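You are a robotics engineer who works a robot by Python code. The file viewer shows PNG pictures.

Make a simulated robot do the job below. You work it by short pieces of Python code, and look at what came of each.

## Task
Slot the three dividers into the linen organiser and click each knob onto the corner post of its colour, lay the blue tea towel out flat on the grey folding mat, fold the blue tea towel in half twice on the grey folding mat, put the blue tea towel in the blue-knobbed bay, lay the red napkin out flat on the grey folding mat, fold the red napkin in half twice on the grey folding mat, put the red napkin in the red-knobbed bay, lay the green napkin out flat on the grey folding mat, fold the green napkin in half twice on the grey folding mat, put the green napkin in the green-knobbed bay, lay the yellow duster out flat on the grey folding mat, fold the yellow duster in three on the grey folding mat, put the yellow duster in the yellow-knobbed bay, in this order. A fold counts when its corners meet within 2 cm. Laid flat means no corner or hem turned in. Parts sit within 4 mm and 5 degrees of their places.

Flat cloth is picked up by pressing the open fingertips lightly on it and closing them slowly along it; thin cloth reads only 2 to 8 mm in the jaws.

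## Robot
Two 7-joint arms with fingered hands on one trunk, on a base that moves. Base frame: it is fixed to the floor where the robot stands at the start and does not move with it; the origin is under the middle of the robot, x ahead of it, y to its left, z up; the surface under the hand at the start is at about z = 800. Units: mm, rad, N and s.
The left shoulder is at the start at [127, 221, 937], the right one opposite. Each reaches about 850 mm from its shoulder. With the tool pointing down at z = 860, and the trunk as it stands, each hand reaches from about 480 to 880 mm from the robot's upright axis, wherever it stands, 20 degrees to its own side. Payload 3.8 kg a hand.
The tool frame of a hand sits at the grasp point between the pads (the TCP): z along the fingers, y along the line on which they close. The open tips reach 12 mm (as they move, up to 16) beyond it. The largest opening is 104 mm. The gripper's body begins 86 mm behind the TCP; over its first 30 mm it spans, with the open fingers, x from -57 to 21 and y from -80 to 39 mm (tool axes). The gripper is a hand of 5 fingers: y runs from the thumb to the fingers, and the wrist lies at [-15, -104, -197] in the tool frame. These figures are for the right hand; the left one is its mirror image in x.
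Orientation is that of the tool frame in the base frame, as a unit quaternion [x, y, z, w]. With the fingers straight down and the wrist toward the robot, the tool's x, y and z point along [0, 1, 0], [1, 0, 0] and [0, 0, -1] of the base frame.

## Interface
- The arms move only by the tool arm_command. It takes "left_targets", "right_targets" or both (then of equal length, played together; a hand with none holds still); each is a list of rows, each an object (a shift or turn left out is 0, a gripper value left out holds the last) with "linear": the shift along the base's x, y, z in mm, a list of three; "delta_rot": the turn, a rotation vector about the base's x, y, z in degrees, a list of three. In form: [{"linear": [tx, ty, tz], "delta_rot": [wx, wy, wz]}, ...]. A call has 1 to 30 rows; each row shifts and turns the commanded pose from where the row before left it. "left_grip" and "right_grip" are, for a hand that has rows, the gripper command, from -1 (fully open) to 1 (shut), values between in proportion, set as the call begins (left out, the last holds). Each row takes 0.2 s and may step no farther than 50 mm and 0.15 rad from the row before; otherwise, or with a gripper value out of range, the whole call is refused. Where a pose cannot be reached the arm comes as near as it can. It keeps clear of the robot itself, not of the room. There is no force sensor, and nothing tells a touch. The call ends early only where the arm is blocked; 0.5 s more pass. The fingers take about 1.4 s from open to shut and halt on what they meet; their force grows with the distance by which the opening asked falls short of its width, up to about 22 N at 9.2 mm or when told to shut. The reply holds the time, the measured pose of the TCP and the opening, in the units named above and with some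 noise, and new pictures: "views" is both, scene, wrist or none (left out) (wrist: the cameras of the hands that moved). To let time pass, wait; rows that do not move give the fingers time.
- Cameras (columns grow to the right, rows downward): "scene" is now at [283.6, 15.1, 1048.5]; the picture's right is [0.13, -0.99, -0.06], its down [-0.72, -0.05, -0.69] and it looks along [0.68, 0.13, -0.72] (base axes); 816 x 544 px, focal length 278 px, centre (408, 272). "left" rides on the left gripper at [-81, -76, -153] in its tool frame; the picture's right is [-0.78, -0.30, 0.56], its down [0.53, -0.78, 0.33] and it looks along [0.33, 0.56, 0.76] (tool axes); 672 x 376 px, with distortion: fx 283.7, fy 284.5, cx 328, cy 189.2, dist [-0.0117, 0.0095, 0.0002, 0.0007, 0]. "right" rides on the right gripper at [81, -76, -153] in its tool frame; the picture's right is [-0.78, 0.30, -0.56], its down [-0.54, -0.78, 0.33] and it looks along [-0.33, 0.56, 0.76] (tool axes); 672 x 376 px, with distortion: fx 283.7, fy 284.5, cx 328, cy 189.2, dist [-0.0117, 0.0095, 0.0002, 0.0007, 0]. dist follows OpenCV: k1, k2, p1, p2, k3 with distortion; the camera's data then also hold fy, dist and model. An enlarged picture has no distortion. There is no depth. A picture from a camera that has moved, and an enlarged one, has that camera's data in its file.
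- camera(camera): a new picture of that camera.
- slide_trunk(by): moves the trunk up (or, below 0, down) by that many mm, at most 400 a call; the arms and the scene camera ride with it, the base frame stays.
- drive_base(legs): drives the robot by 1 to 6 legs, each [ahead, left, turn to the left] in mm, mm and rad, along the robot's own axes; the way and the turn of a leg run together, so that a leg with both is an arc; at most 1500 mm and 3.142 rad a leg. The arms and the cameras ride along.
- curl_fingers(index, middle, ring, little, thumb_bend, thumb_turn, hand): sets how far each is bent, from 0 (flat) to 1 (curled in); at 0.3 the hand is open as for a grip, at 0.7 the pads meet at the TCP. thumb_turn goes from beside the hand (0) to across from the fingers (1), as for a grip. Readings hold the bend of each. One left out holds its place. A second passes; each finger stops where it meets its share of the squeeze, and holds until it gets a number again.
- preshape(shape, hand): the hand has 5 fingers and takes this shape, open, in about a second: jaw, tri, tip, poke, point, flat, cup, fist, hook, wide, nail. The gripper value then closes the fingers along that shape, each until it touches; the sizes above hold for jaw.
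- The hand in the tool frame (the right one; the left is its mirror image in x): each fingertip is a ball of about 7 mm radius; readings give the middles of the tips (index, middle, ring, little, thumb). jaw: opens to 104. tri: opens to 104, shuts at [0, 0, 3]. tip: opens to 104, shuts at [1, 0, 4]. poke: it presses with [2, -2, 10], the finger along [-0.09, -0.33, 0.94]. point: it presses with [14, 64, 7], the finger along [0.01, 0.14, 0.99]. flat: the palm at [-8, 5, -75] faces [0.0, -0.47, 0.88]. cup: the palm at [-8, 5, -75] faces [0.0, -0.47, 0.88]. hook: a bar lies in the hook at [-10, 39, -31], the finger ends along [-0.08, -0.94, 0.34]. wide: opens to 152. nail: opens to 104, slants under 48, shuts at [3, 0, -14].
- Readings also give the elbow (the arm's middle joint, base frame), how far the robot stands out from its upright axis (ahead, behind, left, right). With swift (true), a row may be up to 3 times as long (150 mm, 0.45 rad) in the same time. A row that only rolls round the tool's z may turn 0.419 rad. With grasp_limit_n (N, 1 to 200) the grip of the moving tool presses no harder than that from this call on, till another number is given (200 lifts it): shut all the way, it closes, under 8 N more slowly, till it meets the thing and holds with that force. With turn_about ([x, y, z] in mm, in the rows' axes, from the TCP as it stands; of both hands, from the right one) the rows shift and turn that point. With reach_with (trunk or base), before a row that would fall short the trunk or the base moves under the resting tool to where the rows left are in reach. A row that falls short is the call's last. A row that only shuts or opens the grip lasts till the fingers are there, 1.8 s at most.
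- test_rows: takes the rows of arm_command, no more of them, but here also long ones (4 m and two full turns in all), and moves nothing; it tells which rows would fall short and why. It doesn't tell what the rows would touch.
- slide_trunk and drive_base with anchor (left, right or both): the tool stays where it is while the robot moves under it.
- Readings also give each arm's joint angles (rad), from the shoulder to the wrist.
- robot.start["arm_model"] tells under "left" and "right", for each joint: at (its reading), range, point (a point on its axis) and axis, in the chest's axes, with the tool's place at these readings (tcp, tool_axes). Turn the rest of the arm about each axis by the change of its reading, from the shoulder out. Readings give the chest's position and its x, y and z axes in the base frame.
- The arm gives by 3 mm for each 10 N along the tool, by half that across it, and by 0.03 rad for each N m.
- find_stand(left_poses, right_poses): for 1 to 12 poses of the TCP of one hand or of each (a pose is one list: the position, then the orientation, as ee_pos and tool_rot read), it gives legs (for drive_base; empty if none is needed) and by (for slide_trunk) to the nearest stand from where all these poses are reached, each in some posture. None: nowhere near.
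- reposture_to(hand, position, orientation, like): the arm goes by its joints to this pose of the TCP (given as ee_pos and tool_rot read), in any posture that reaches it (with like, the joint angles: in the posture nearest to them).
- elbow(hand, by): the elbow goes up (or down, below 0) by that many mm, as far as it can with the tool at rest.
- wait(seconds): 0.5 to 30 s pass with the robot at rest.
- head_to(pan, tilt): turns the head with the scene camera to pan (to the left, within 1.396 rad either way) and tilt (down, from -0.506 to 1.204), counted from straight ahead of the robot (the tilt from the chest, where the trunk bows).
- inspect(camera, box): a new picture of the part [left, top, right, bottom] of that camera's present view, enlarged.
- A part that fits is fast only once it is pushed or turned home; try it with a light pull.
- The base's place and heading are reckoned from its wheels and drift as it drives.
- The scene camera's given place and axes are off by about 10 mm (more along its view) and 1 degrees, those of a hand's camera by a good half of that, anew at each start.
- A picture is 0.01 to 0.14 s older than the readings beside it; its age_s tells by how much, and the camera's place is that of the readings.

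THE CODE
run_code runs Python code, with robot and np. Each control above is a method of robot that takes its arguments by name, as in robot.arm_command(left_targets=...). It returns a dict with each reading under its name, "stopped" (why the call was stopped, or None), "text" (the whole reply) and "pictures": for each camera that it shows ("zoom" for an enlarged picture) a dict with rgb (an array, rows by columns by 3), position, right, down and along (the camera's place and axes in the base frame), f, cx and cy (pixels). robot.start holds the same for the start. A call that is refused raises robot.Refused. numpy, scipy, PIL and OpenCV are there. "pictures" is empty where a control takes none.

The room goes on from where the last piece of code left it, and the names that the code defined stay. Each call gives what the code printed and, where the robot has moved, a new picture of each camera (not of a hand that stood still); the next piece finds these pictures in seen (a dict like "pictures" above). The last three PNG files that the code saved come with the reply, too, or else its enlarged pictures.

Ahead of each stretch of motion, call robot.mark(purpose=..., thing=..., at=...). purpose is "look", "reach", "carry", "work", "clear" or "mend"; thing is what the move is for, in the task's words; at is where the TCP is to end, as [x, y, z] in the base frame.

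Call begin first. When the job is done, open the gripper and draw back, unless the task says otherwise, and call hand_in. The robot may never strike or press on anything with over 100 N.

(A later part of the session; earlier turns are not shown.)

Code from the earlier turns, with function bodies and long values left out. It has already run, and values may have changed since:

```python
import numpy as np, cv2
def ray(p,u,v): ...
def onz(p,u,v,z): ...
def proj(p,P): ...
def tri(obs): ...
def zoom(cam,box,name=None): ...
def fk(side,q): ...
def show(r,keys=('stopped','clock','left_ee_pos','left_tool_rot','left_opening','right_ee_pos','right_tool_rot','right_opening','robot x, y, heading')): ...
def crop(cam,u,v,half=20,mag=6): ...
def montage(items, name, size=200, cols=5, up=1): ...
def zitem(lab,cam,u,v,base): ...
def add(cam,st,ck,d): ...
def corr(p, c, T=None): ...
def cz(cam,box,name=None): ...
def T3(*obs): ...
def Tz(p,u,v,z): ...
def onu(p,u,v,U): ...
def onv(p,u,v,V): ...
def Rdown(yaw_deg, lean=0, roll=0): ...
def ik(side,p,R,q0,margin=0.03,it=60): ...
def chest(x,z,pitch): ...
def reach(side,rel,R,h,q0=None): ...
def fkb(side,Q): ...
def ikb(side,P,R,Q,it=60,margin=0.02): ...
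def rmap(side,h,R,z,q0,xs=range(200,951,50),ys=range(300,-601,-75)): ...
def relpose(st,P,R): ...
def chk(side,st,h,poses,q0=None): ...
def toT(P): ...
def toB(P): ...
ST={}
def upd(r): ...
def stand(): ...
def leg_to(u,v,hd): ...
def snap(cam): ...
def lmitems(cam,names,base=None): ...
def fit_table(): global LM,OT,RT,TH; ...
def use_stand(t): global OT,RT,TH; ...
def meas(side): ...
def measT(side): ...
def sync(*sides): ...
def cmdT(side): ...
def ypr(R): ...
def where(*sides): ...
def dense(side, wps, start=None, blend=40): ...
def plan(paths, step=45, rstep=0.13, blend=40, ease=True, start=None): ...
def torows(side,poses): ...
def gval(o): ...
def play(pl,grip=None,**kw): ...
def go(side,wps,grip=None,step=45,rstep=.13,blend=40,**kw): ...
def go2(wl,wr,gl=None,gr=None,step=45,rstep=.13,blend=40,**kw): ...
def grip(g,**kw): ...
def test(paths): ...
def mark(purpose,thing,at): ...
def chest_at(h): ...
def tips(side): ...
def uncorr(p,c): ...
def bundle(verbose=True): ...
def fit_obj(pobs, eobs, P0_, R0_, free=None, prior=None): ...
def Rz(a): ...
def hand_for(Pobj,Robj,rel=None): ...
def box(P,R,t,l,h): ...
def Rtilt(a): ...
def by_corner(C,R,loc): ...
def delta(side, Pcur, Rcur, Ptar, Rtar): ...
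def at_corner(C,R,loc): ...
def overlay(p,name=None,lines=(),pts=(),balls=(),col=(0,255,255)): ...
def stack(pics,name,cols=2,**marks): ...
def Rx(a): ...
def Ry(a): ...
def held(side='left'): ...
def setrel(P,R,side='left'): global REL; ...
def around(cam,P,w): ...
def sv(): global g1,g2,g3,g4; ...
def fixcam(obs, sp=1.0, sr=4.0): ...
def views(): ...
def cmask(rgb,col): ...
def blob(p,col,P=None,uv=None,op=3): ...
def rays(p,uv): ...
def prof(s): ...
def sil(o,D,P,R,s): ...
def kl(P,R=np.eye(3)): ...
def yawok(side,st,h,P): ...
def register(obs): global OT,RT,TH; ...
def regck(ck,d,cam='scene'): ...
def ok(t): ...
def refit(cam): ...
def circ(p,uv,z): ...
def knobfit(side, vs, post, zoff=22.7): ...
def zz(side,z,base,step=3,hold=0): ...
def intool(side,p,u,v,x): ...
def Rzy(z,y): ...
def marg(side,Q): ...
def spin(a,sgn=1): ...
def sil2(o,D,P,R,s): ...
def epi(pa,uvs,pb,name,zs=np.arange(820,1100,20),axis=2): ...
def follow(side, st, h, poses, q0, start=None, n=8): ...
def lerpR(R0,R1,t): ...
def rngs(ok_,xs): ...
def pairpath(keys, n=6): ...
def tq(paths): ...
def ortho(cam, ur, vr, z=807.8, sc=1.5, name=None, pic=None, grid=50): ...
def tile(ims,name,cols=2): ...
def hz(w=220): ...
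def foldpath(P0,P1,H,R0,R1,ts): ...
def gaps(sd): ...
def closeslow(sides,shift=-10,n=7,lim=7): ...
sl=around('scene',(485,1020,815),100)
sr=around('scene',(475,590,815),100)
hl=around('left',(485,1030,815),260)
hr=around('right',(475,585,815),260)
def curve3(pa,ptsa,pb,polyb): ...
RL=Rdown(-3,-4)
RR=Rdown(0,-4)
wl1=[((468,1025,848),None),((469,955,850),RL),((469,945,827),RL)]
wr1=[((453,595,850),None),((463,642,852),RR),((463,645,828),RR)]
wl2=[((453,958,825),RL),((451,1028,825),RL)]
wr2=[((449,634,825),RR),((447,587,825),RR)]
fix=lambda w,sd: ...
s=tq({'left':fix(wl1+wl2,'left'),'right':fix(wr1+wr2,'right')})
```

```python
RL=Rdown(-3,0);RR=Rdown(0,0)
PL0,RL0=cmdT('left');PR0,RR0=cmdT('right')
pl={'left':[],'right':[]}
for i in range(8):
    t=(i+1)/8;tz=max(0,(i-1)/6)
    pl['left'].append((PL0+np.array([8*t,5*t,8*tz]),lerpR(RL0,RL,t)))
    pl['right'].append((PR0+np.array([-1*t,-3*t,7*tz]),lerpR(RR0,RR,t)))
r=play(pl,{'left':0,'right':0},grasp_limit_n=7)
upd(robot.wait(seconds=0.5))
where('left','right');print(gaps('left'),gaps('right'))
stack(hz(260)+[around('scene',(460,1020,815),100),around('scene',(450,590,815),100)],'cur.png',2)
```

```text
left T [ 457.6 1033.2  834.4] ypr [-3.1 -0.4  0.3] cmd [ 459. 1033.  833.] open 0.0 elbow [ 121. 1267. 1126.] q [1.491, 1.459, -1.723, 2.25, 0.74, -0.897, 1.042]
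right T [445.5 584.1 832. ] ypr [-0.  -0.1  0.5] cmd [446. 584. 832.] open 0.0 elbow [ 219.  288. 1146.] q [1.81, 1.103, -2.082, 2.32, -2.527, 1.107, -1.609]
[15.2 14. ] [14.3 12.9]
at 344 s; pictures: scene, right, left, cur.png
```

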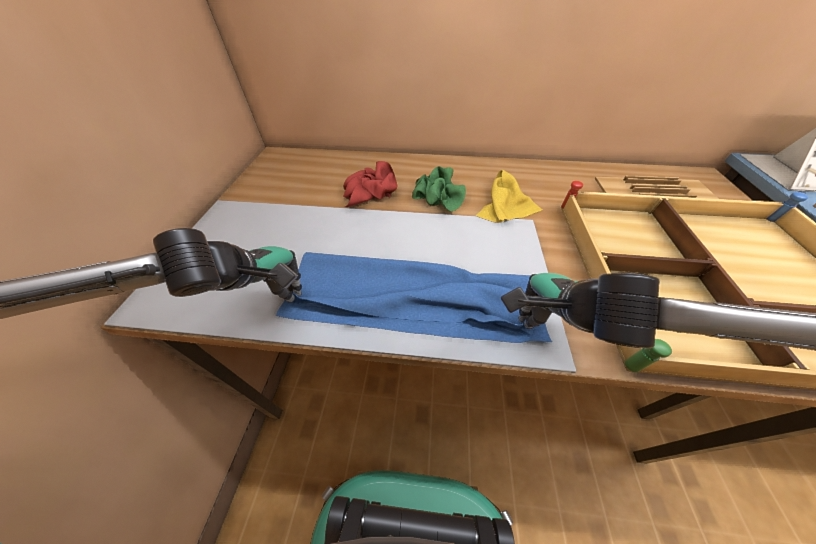

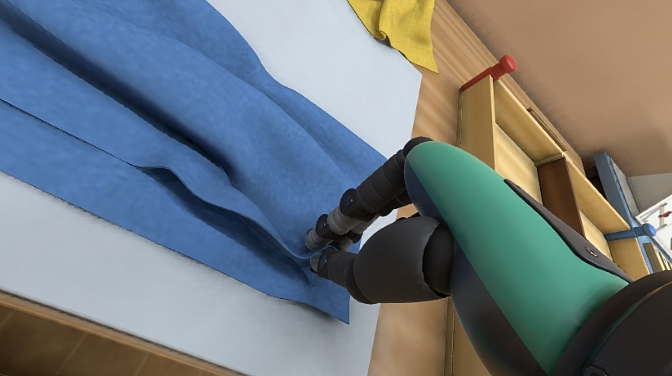

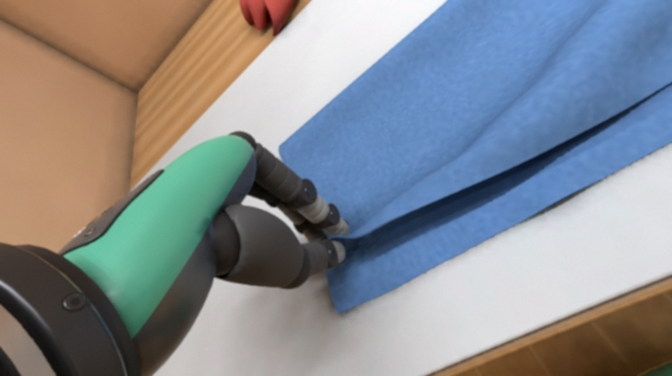

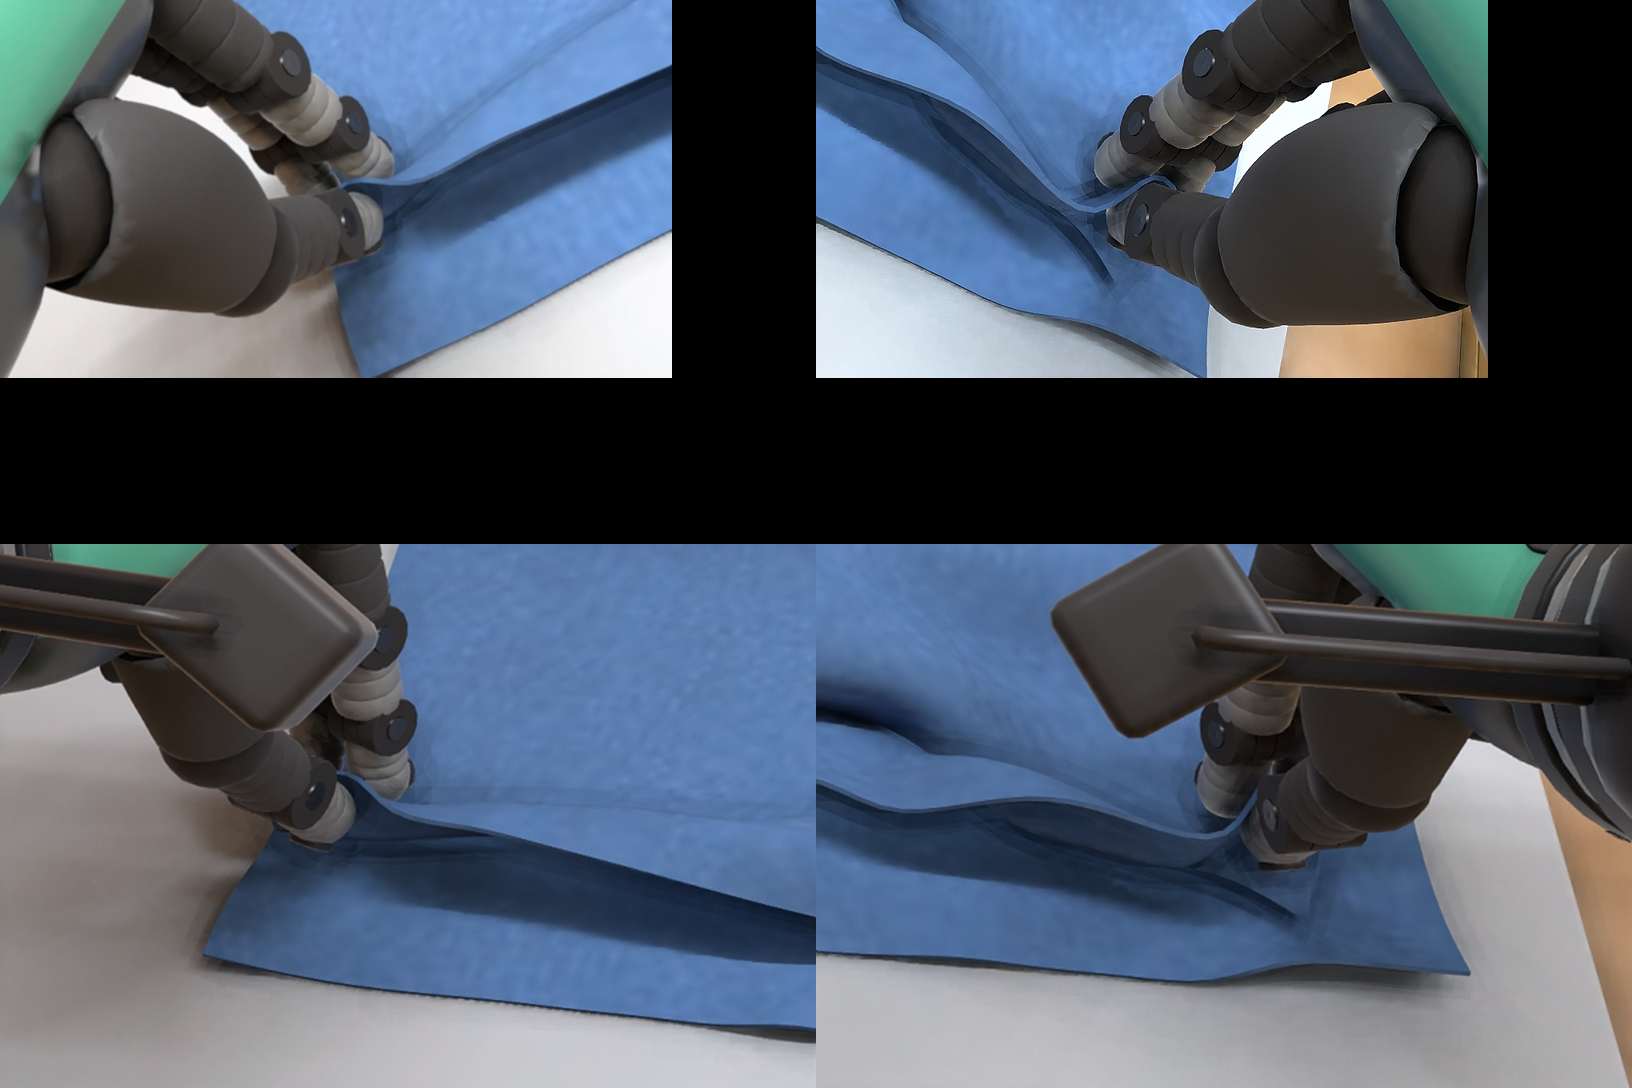

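```python
RL=Rdown(-3,5);RR=Rdown(3,3)
wl=[((470,1034,875),RL),((476,1034,905),RL),((455,1035,872),RL),((446,1035,840),RL)]
wr=[((455,574,875),RR),((460,561,905),RR),((440,561,872),RR),((432,561,840),RR)]
s=tq({'left':wl+[((415,1035,826),Rdown(-3,0))],'right':wr+[((402,561,826),Rdown(3,0))]});print(s)
mark('work','blue tea towel',wr[-1][0])
r=go2(wl,wr,step=16,blend=20,grasp_limit_n=12)
where('left','right');print(gaps('left'),gaps('right'))
stack(hz(300),'cur.png',2)
im,raw,f=ortho('scene',(350,650),(480,1100),name='o.png',sc=2)
```

```text
every row is in reach
left T [ 445.6 1033.2  841.3] ypr [-3.2  4.9 -0. ] cmd [ 446. 1035.  840.] open 0.0 elbow [ 101. 1268. 1131.] q [1.428, 1.545, -1.705, 2.342, 0.576, -0.843, 1.143]
right T [431.9 562.1 840.7] ypr [3.1 3.1 0.5] cmd [432. 561. 840.] open 0.0 elbow [ 175.  266. 1144.] q [1.815, 1.269, -2.11, 2.409, -2.625, 1.044, -1.696]
[14.2 14.9] [12.5 12.7]
at 352 s; pictures: scene, right, left, cur.png, o.png
```

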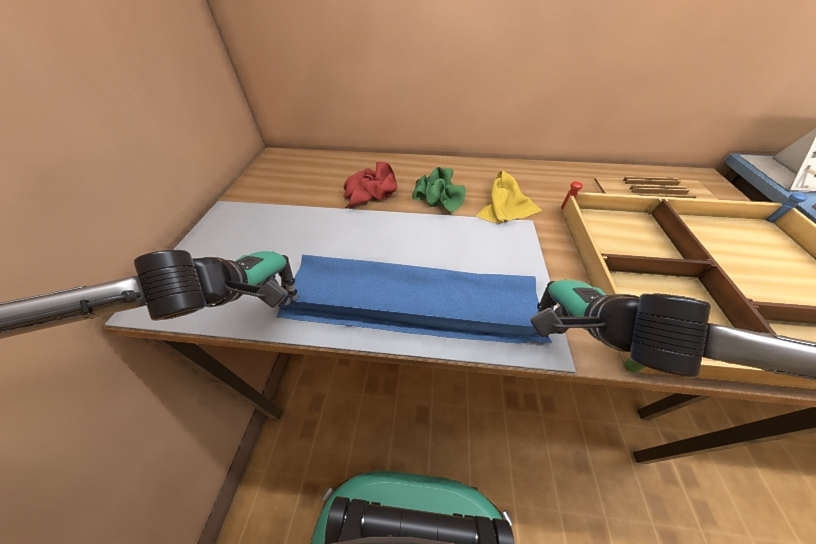

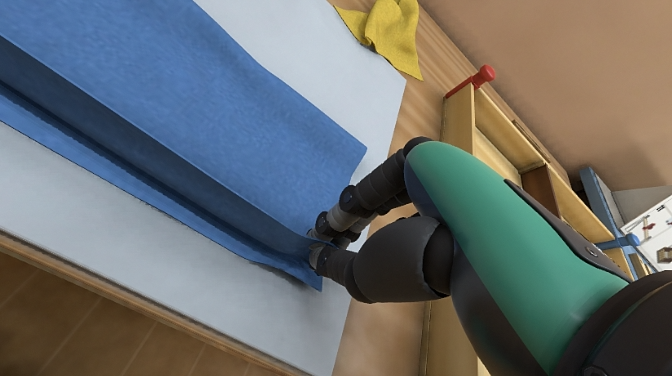

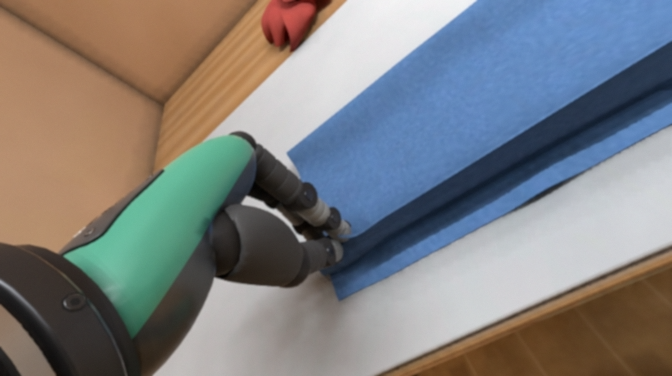

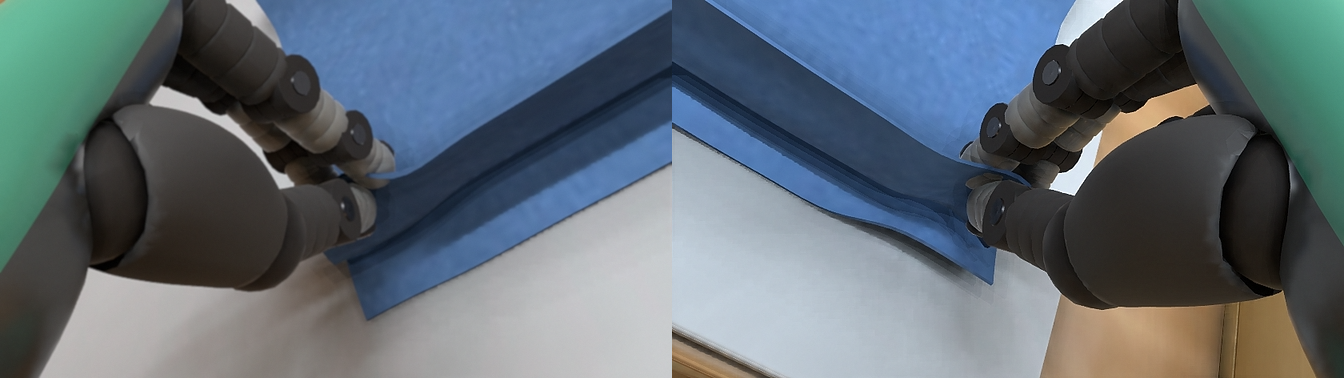

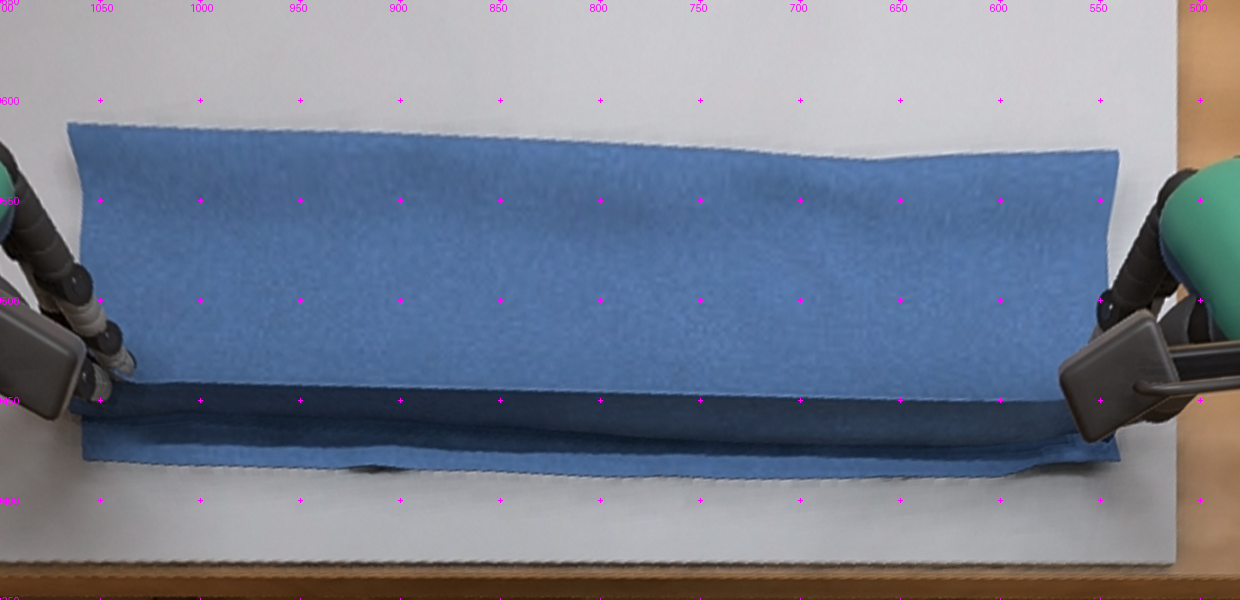

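```python
r=go2([((458,1033,836),RL)],[((452,562,836),RR)],step=7)
where('left','right')
stack(hz(300),'cur.png',2)
im,raw,f=ortho('scene',(350,650),(480,1100),name='o.png',sc=2)
```

```text
left T [ 456.8 1031.8  836.7] ypr [-3.   4.8  0.1] cmd [ 458. 1033.  836.] open 0.0 elbow [ 107. 1265. 1128.] q [1.424, 1.504, -1.7, 2.302, 0.579, -0.845, 1.145]
right T [453.  562.5 837.7] ypr [3.1 3.1 0.5] cmd [452. 562. 836.] open 0.0 elbow [ 190.  270. 1143.] q [1.806, 1.213, -2.091, 2.334, -2.597, 1.018, -1.7]
at 356 s; pictures: scene, right, left, cur.png, o.png
```

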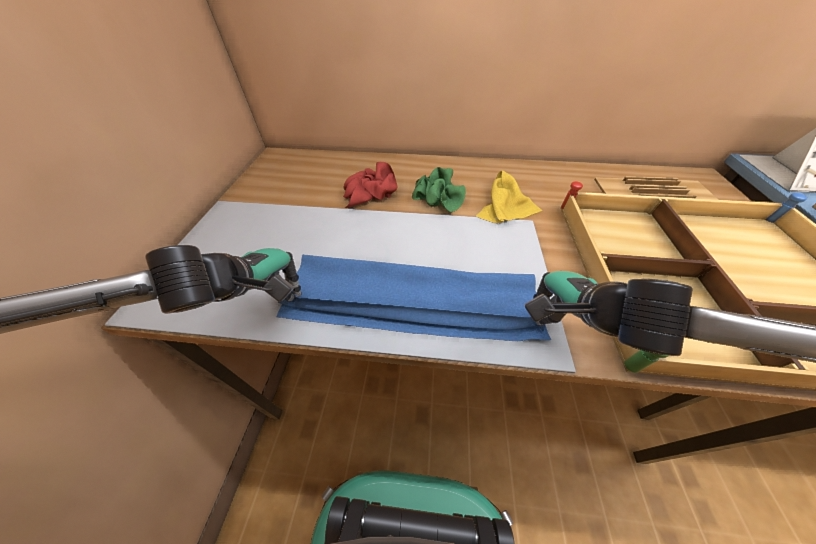

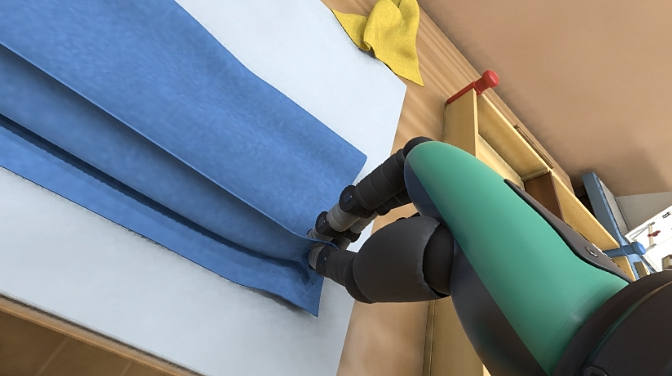

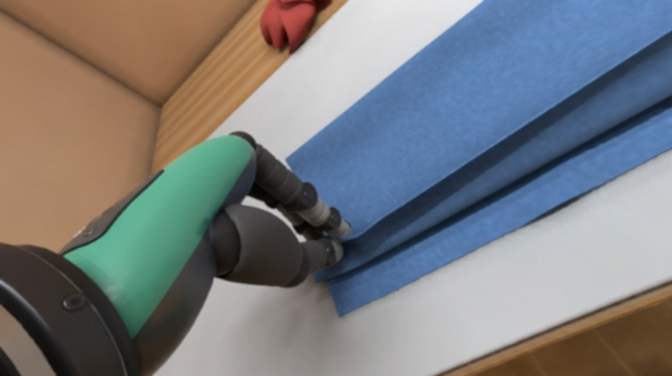

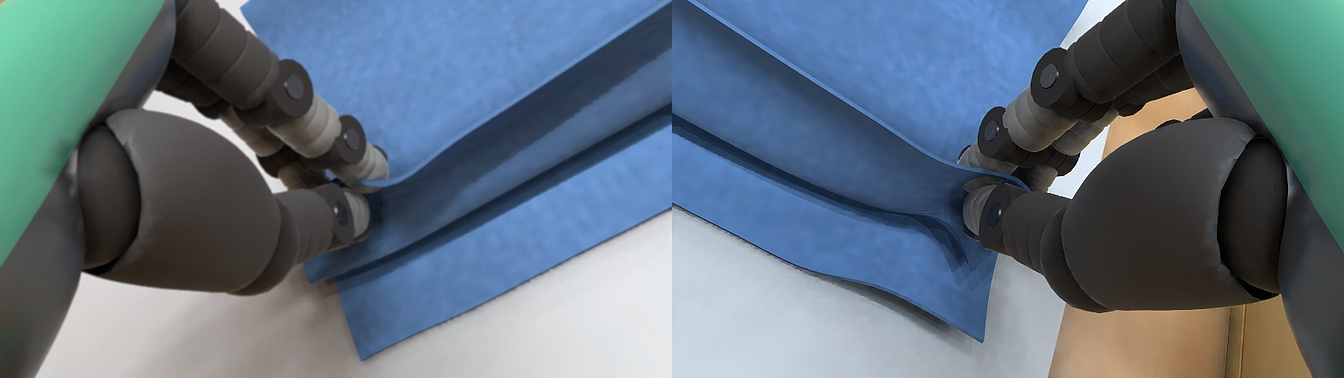

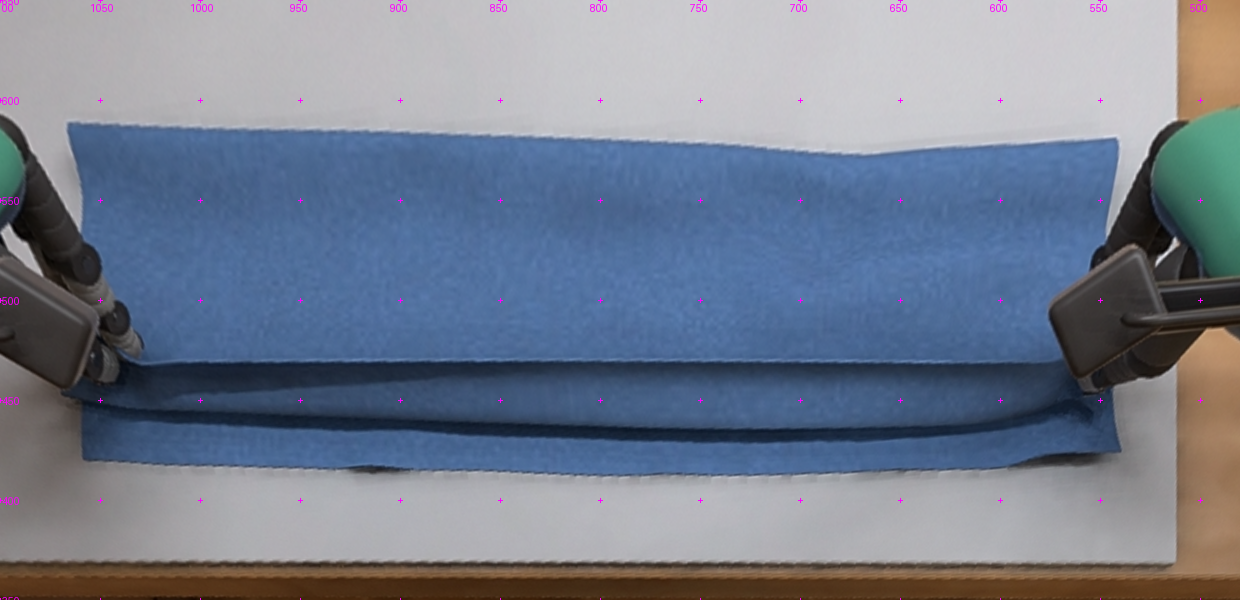

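```python
RL=Rdown(-3,12);RR=Rdown(3,4)
wl=[((436,1034,835),RL),((424,1034,826),RL),((431,1034,823),RL)]
wr=[((432,562,836),RR),((420,562,827),RR),((427,562,824),RR)]
s=tq({'left':wl+[((420,1034,824),Rdown(-3,3))],'right':wr+[((416,562,824),Rdown(3,0))]});print(s)
if 'every' in s:
    r=go2(wl,wr,step=8,blend=5)
    p1=hz(300)
    mark('clear','blue tea towel',(416,562,824))
    r=go2([((420,1034,824),Rdown(-3,3))],[((416,562,824),Rdown(3,0))],gl=36,gr=36,step=3,rstep=.04,grasp_limit_n=200)
    where('left','right')
    stack(p1+hz(300),'cur.png',2)
    im,raw,f=ortho('scene',(350,650),(480,1100),name='o.png',sc=2)
```

```text
every row is in reach
left T [ 419.7 1033.8  824.2] ypr [-2.9  3.   0. ] cmd [ 420. 1034.  824.] open 38.4 elbow [  86. 1272. 1133.] q [1.358, 1.58, -1.71, 2.381, 0.522, -0.84, 1.178]
right T [414.7 562.1 823.9] ypr [2.7 0.3 0. ] cmd [416. 562. 824.] open 36.4 elbow [ 179.  264. 1139.] q [1.789, 1.253, -2.135, 2.409, -2.621, 1.058, -1.684]
at 360 s; pictures: scene, right, left, cur.png, o.png
```

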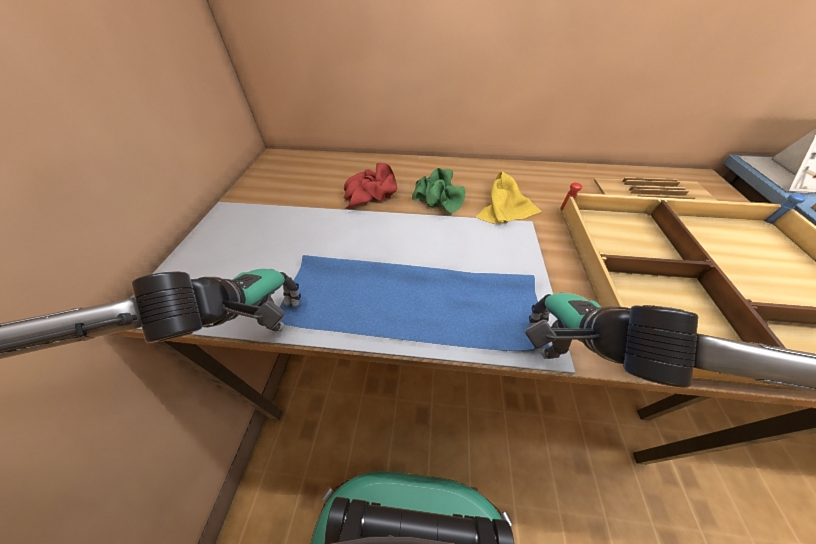

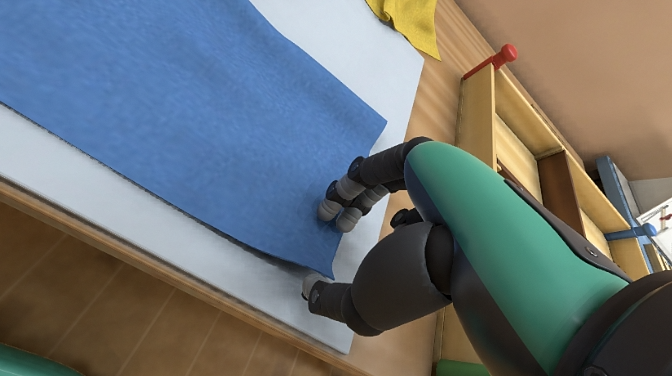

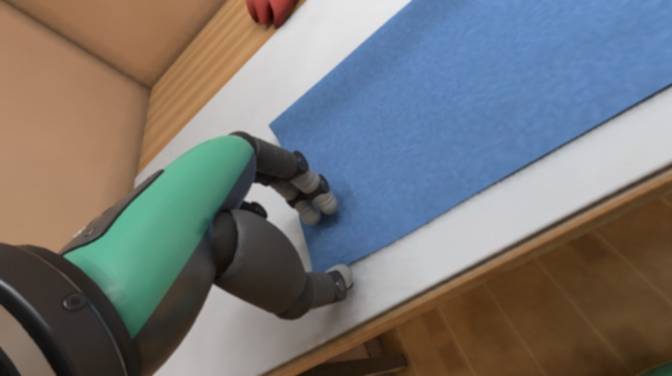

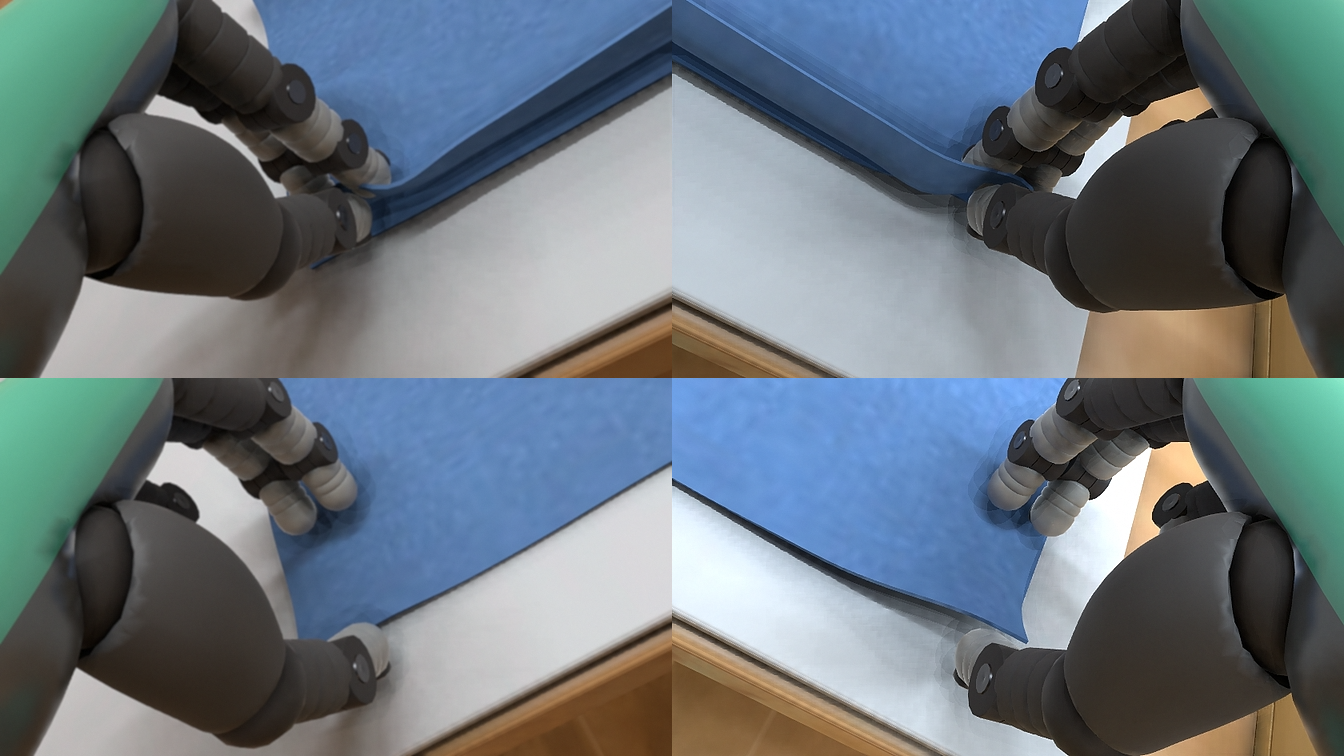

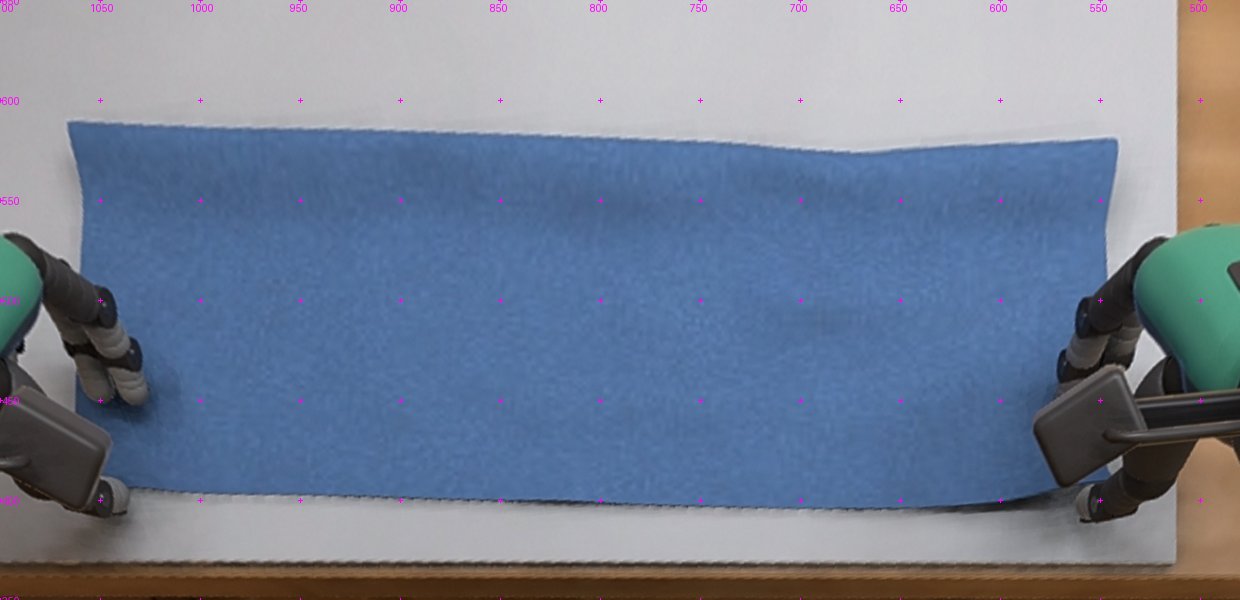

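```python
RL=Rdown(-3,-8);RR=Rdown(-2,-8)
wl=[((424,1032,842),cmdT('left')[1]),((492,995,840),RL),((495,990,823.5),RL)]
wr=[((418,564,845),cmdT('right')[1]),((482,605,840),RR),((485,610,823.5),RR)]
s=tq({'left':wl,'right':wr});print(s)
mark('work','blue tea towel',(497,610,823))
r=go2(wl,wr,step=20,blend=10)
where('left','right')
i1=ortho('scene',(350,650),(480,1100),sc=2)[0]
r=go2([((507,990,823.5),RL)],[((498,610,823.5),RR)],step=3)
where('left','right')
i2=ortho('scene',(350,650),(480,1100),sc=2)[0]
tile([i1,i2],'o.png',1)
```

```text
every row is in reach
left T [493.2 989.9 824.6] ypr [-3.  -8.1  0.1] cmd [495.  990.  823.5] open 38.4 elbow [ 197. 1236. 1116.] q [1.508, 1.187, -1.688, 2.046, 0.922, -1.023, 1.007]
right T [487.2 609.4 824.1] ypr [-1.9 -7.9  0.3] cmd [485.  610.  823.5] open 36.4 elbow [ 267.  324. 1152.] q [1.801, 0.888, -2.025, 2.061, -2.25, 1.082, -1.691]
left T [507.3 990.3 822.9] ypr [-3.  -7.8  0. ] cmd [507.  990.  823.5] open 38.4 elbow [ 202. 1234. 1116.] q [1.506, 1.155, -1.679, 1.997, 0.939, -1.018, 0.988]
right T [499.9 610.  824.2] ypr [-1.9 -8.   0.2] cmd [498.  610.  823.5] open 36.9 elbow [ 271.  330. 1154.] q [1.799, 0.867, -2.014, 2.012, -2.224, 1.068, -1.719]
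at 364 s; pictures: scene, right, left, o.png
```

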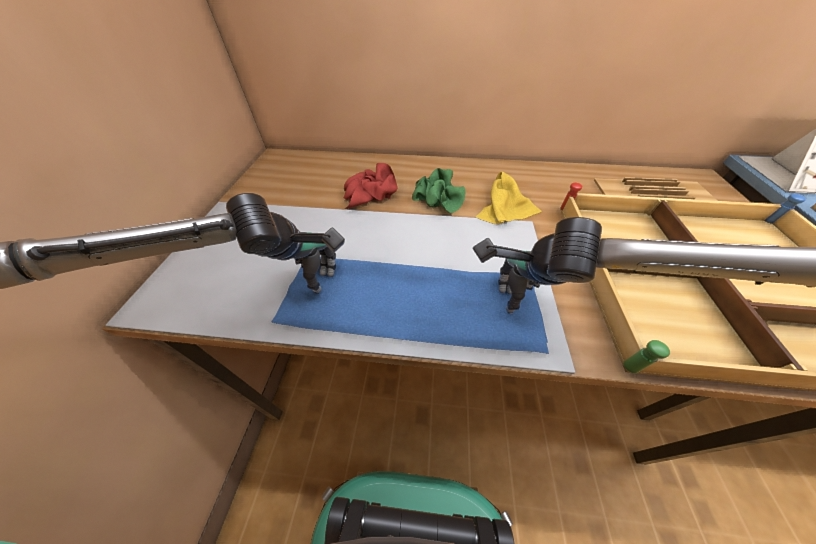

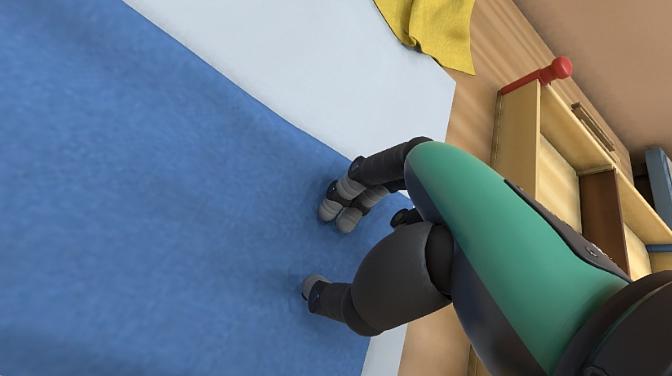

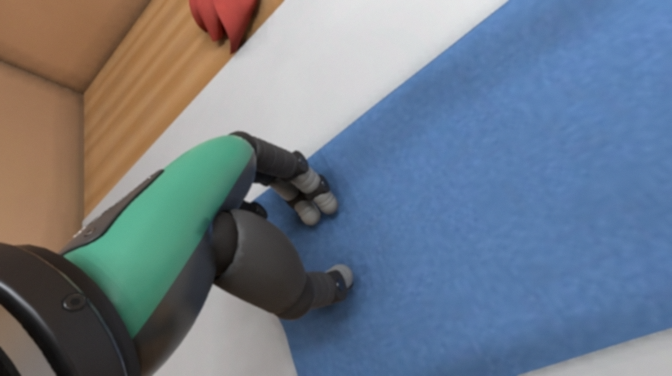

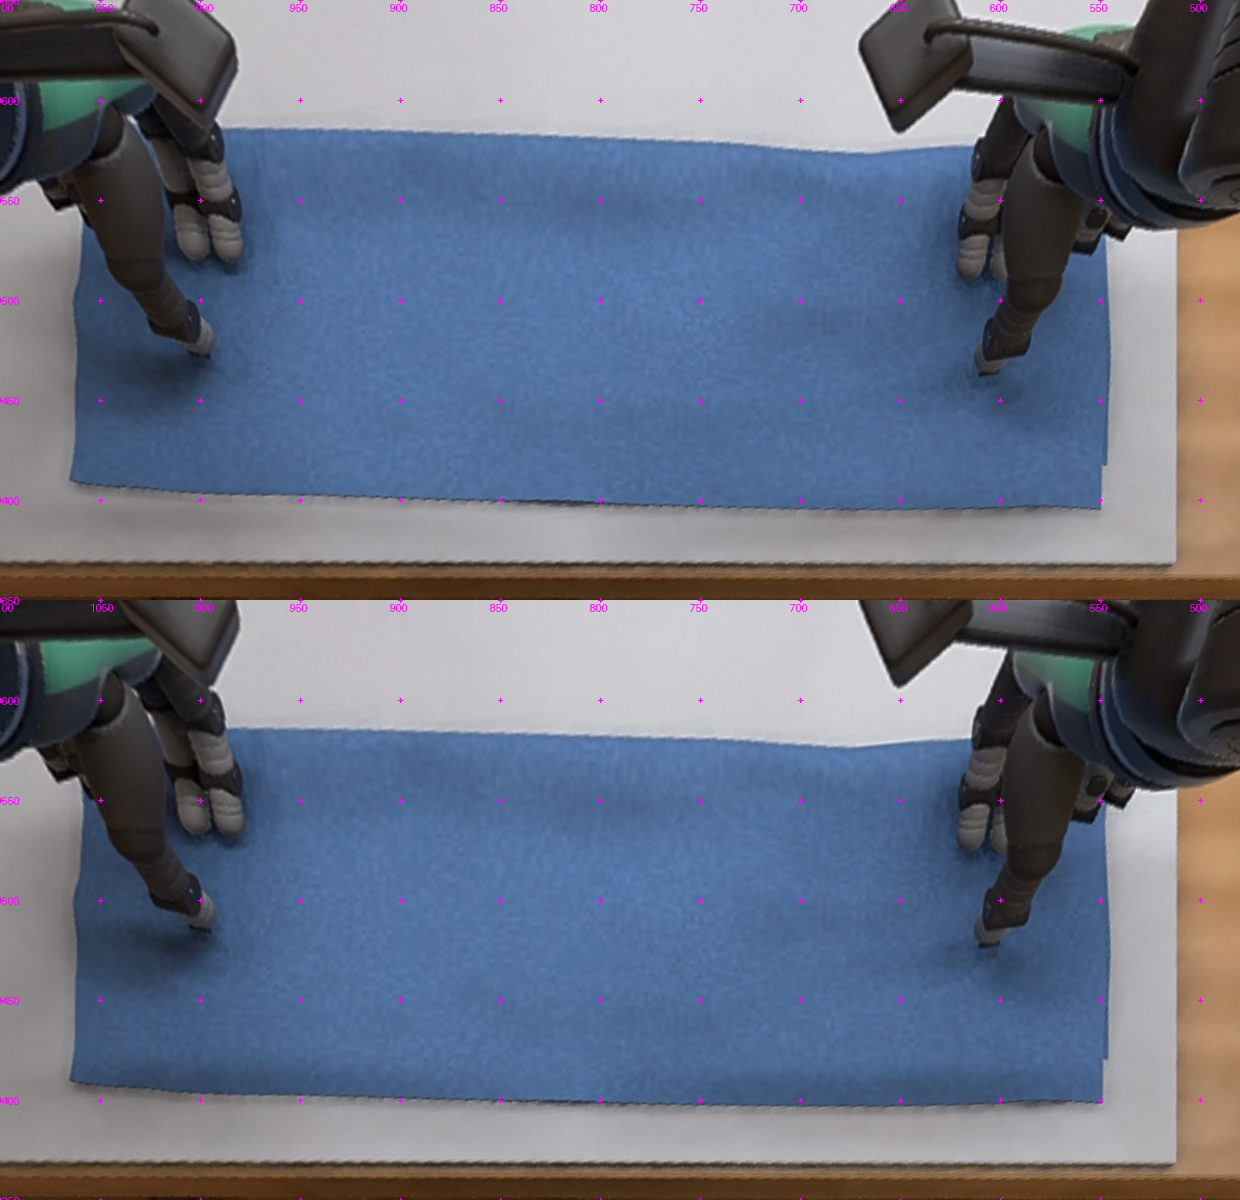

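```python
for du in (55,80,105):
  for le in (20,30):
    wl=[((440,1030,823),Rdown(-3,-4)),((350+du,1040,850),Rdown(-3,le)),((362+du,1040,812),Rdown(-3,le)),((378+du,1040,830),Rdown(-3,le)),((620+du,1040,960),Rdown(-3,10))]
    wr=[((440,580,823),Rdown(0,-4)),((350+du,568,850),Rdown(0,le)),((362+du,568,812),Rdown(0,le)),((378+du,568,830),Rdown(0,le)),((610+du,568,960),Rdown(0,10))]
    print(du,le,tq({'left':wl}),'|',tq({'right':wr}))
stack([around('scene',(405,555,808),70),around('scene',(410,1055,808),70)],'cur.png',2)
```

```text
55 20 left hand would fall short: row 2 (row 2: joint 4 at its end (1 is at the shoulder); short by 6.0 mm and 0.052 rad; another posture of the arm reaches the last pose; with | right hand would fall short: row 2, 3, 4, 5 (row 2: joint 4, 5 at its end (1 is at the shoulder); short by 21.0 mm and 0.192 rad; another posture of the arm reaches the l
55 30 every row is in reach | right hand would fall short: row 2, 3, 4, 5 (row 2: joint 3, 5 at its end (1 is at the shoulder); short by 27.0 mm and 0.349 rad; another posture of the arm reaches the l
80 20 every row is in reach | right hand would fall short: row 2, 3, 4, 5 (row 2: joint 5 at its end (1 is at the shoulder); short by 13.0 mm and 0.175 rad; another posture of the arm reaches the last
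80 30 every row is in reach | right hand would fall short: row 2, 3, 4, 5 (row 2: joint 3, 5 at its end (1 is at the shoulder); short by 17.0 mm and 0.332 rad; another posture of the arm reaches the l
105 20 every row is in reach | right hand would fall short: row 2, 3, 4, 5 (row 2: joint 3, 5 at its end (1 is at the shoulder); short by 10.0 mm and 0.14 rad; another posture of the arm reaches the la
105 30 every row is in reach | right hand would fall short: row 2, 3, 4, 5 (row 2: joint 3, 5 at its end (1 is at the shoulder); short by 18.0 mm and 0.332 rad; another posture of the arm reaches the l
at 364 s; pictures: scene, cur.png
```

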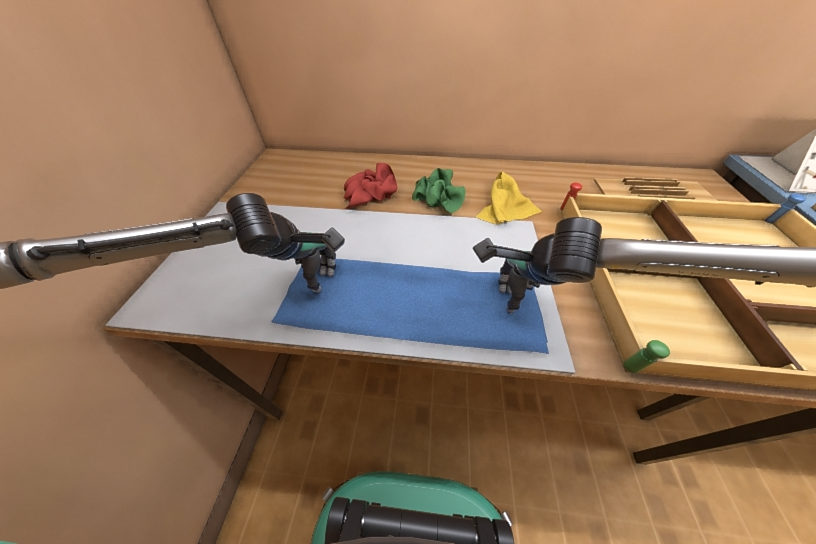

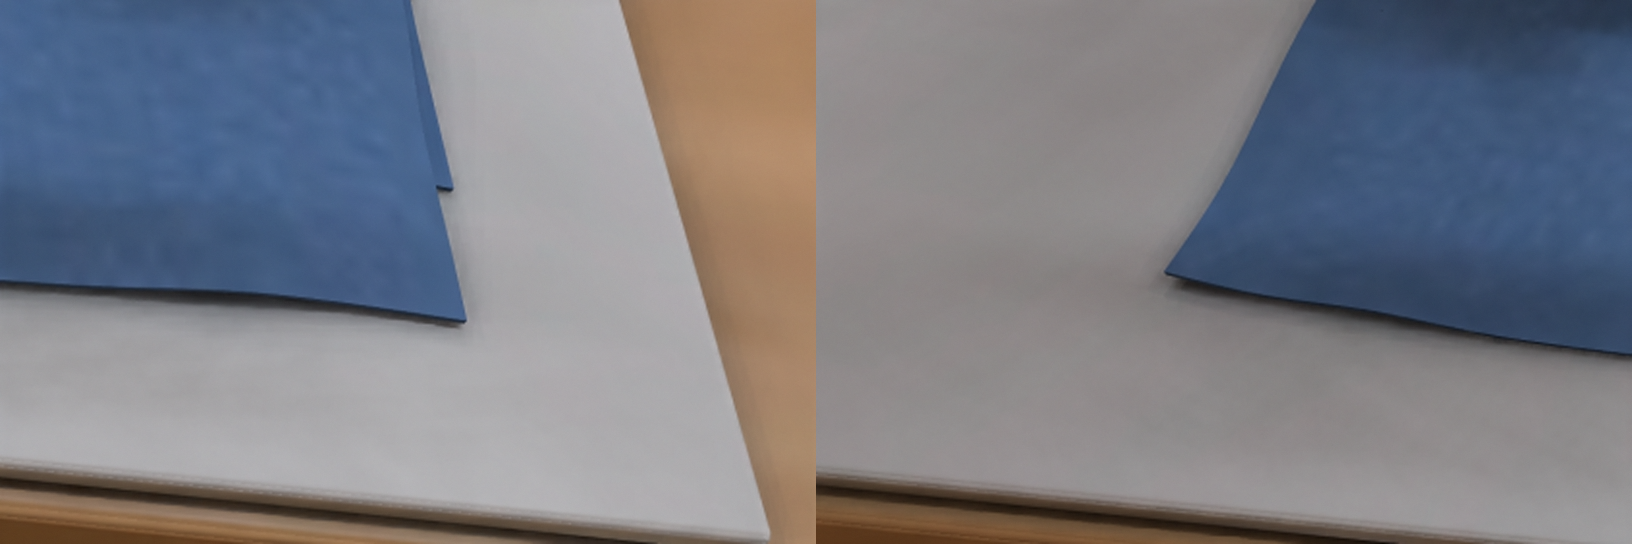

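```python
mark('mend','blue tea towel',(447,610,820))
wl=[((507,990,820),RL),((447,990,820),RL)];wr=[((498,610,820.5),RR),((447,610,820.5),RR)]
print(tq({'left':wl,'right':wr}))
r=go2(wl,wr,step=9,blend=1)
where('left','right')
ortho('scene',(300,650),(480,1100),sc=2,name='o.png');
```

```text
every row is in reach
left T [447.5 988.8 821.3] ypr [-2.9 -7.5 -0.1] cmd [447. 990. 820.] open 38.0 elbow [ 166. 1250. 1122.] q [1.515, 1.299, -1.742, 2.218, 0.838, -1.035, 1.093]
right T [448.7 610.9 822.1] ypr [-2.1 -7.6  0.2] cmd [447.  610.  820.5] open 36.8 elbow [ 258.  313. 1151.] q [1.824, 0.941, -2.066, 2.203, -2.316, 1.127, -1.602]
at 366 s; pictures: scene, right, left, o.png
```

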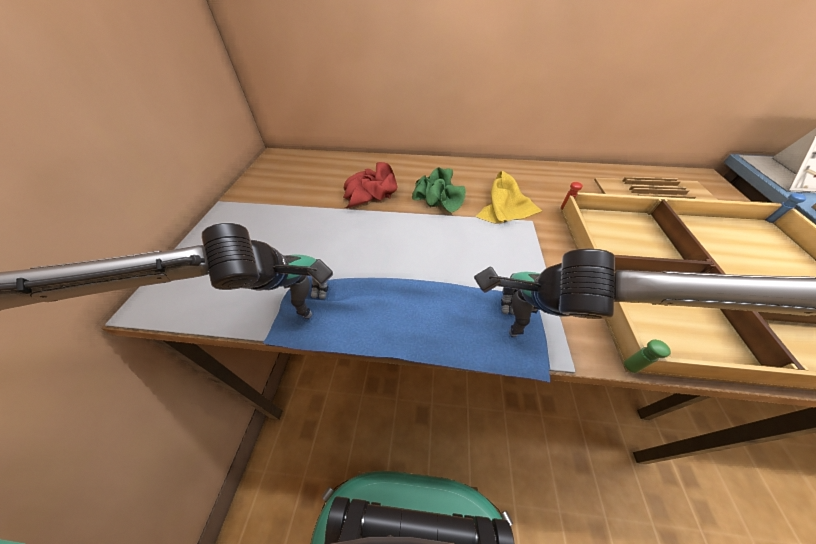

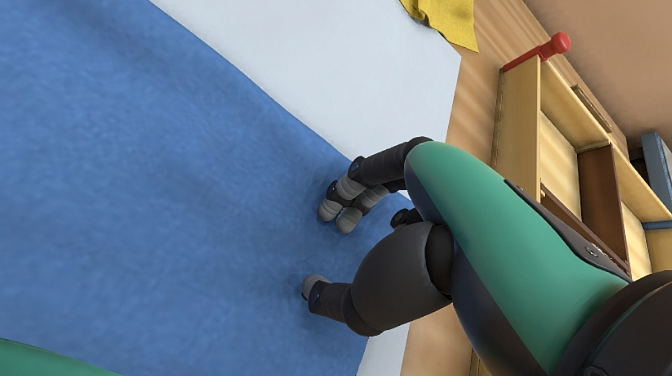

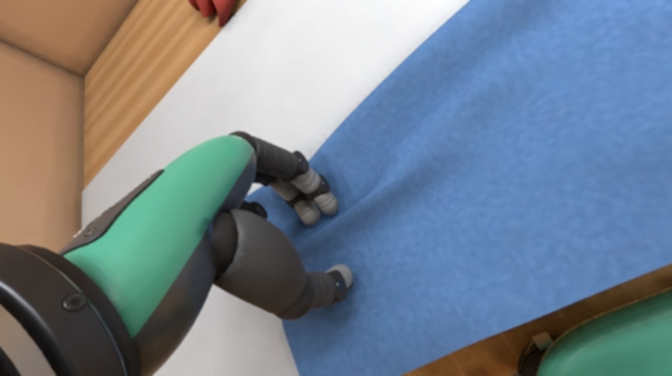

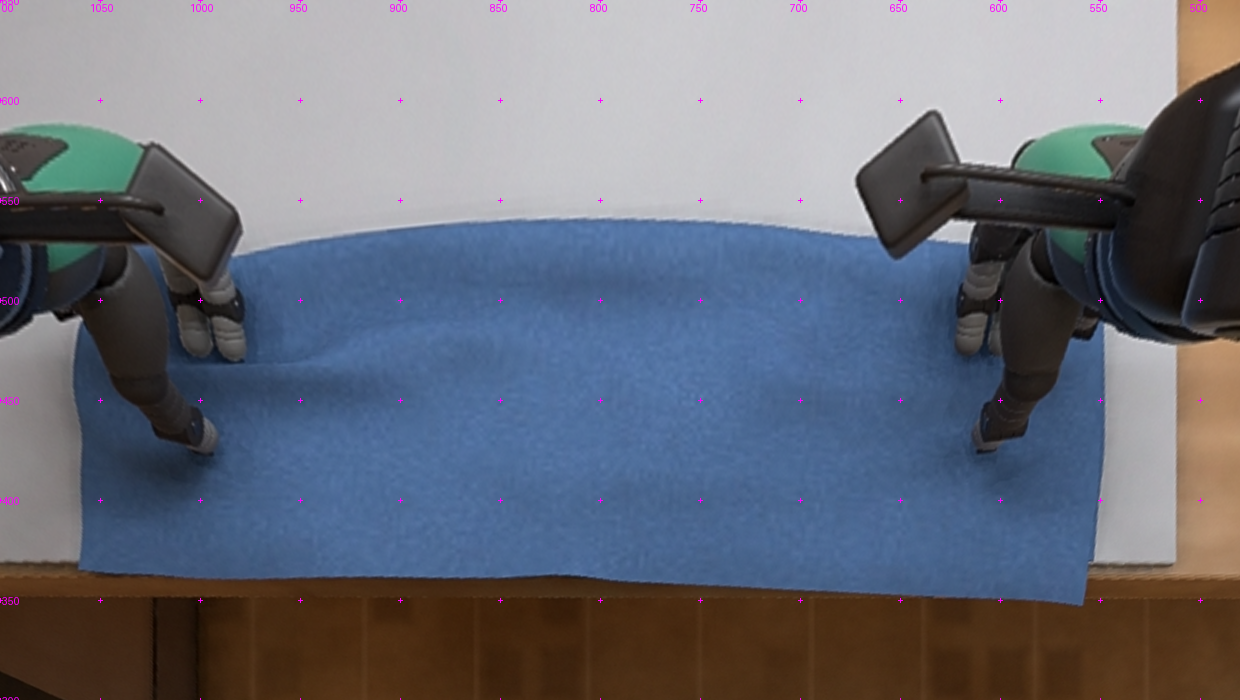

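```python
R2=Rdown(-3,6)
wl=[((447,992,834),RL),((440,1035,834),R2),((438,1037,821.5),R2),((422,1037,821.5),R2),((426,1037,880),Rdown(-3,15))]
wr=[((447,610,836),RR),((450,600,870),RR),((450,590,890),RR),((450,580,900),RR),((450,570,905),RR)]
s=tq({'left':wl,'right':wr});print(s)
r=go2(wl,wr,step=12,blend=2)
ortho('scene',(300,650),(480,1100),sc=2,name='o.png');
mark('reach','blue tea towel',(350,595,905))
r=upd(robot.drive_base(legs=[leg_to(-85,790,0)]));print(r['stopped']);sync();print(stand(),ST['stands out'])
where('left','right')
ck=montage(lmitems('scene',['mnr','mfr','mnl','mfl']),'m_s.png',size=200,cols=4)
```

```text
every row is in reach
None
[-90.39 788.68   0.12] [502.0, 332.0, 583.0, 545.0]
left T [ 322.9 1072.9  878. ] ypr [-3.1 14.6  0.2] cmd [ 322.9 1072.9  878. ] open 36.9 elbow [ -56. 1305. 1145.] q [1.424, 1.728, -1.73, 2.512, 0.33, -0.777, 1.281]
right T [347.5 605.8 905.6] ypr [-2.  -7.7  0. ] cmd [347.5 605.8 905.6] open 36.9 elbow [ 106.  317. 1175.] q [1.988, 1.145, -1.97, 2.285, -2.077, 1.206, -1.85]
at 371 s; pictures: scene, right, left, o.png, m_s.png
```

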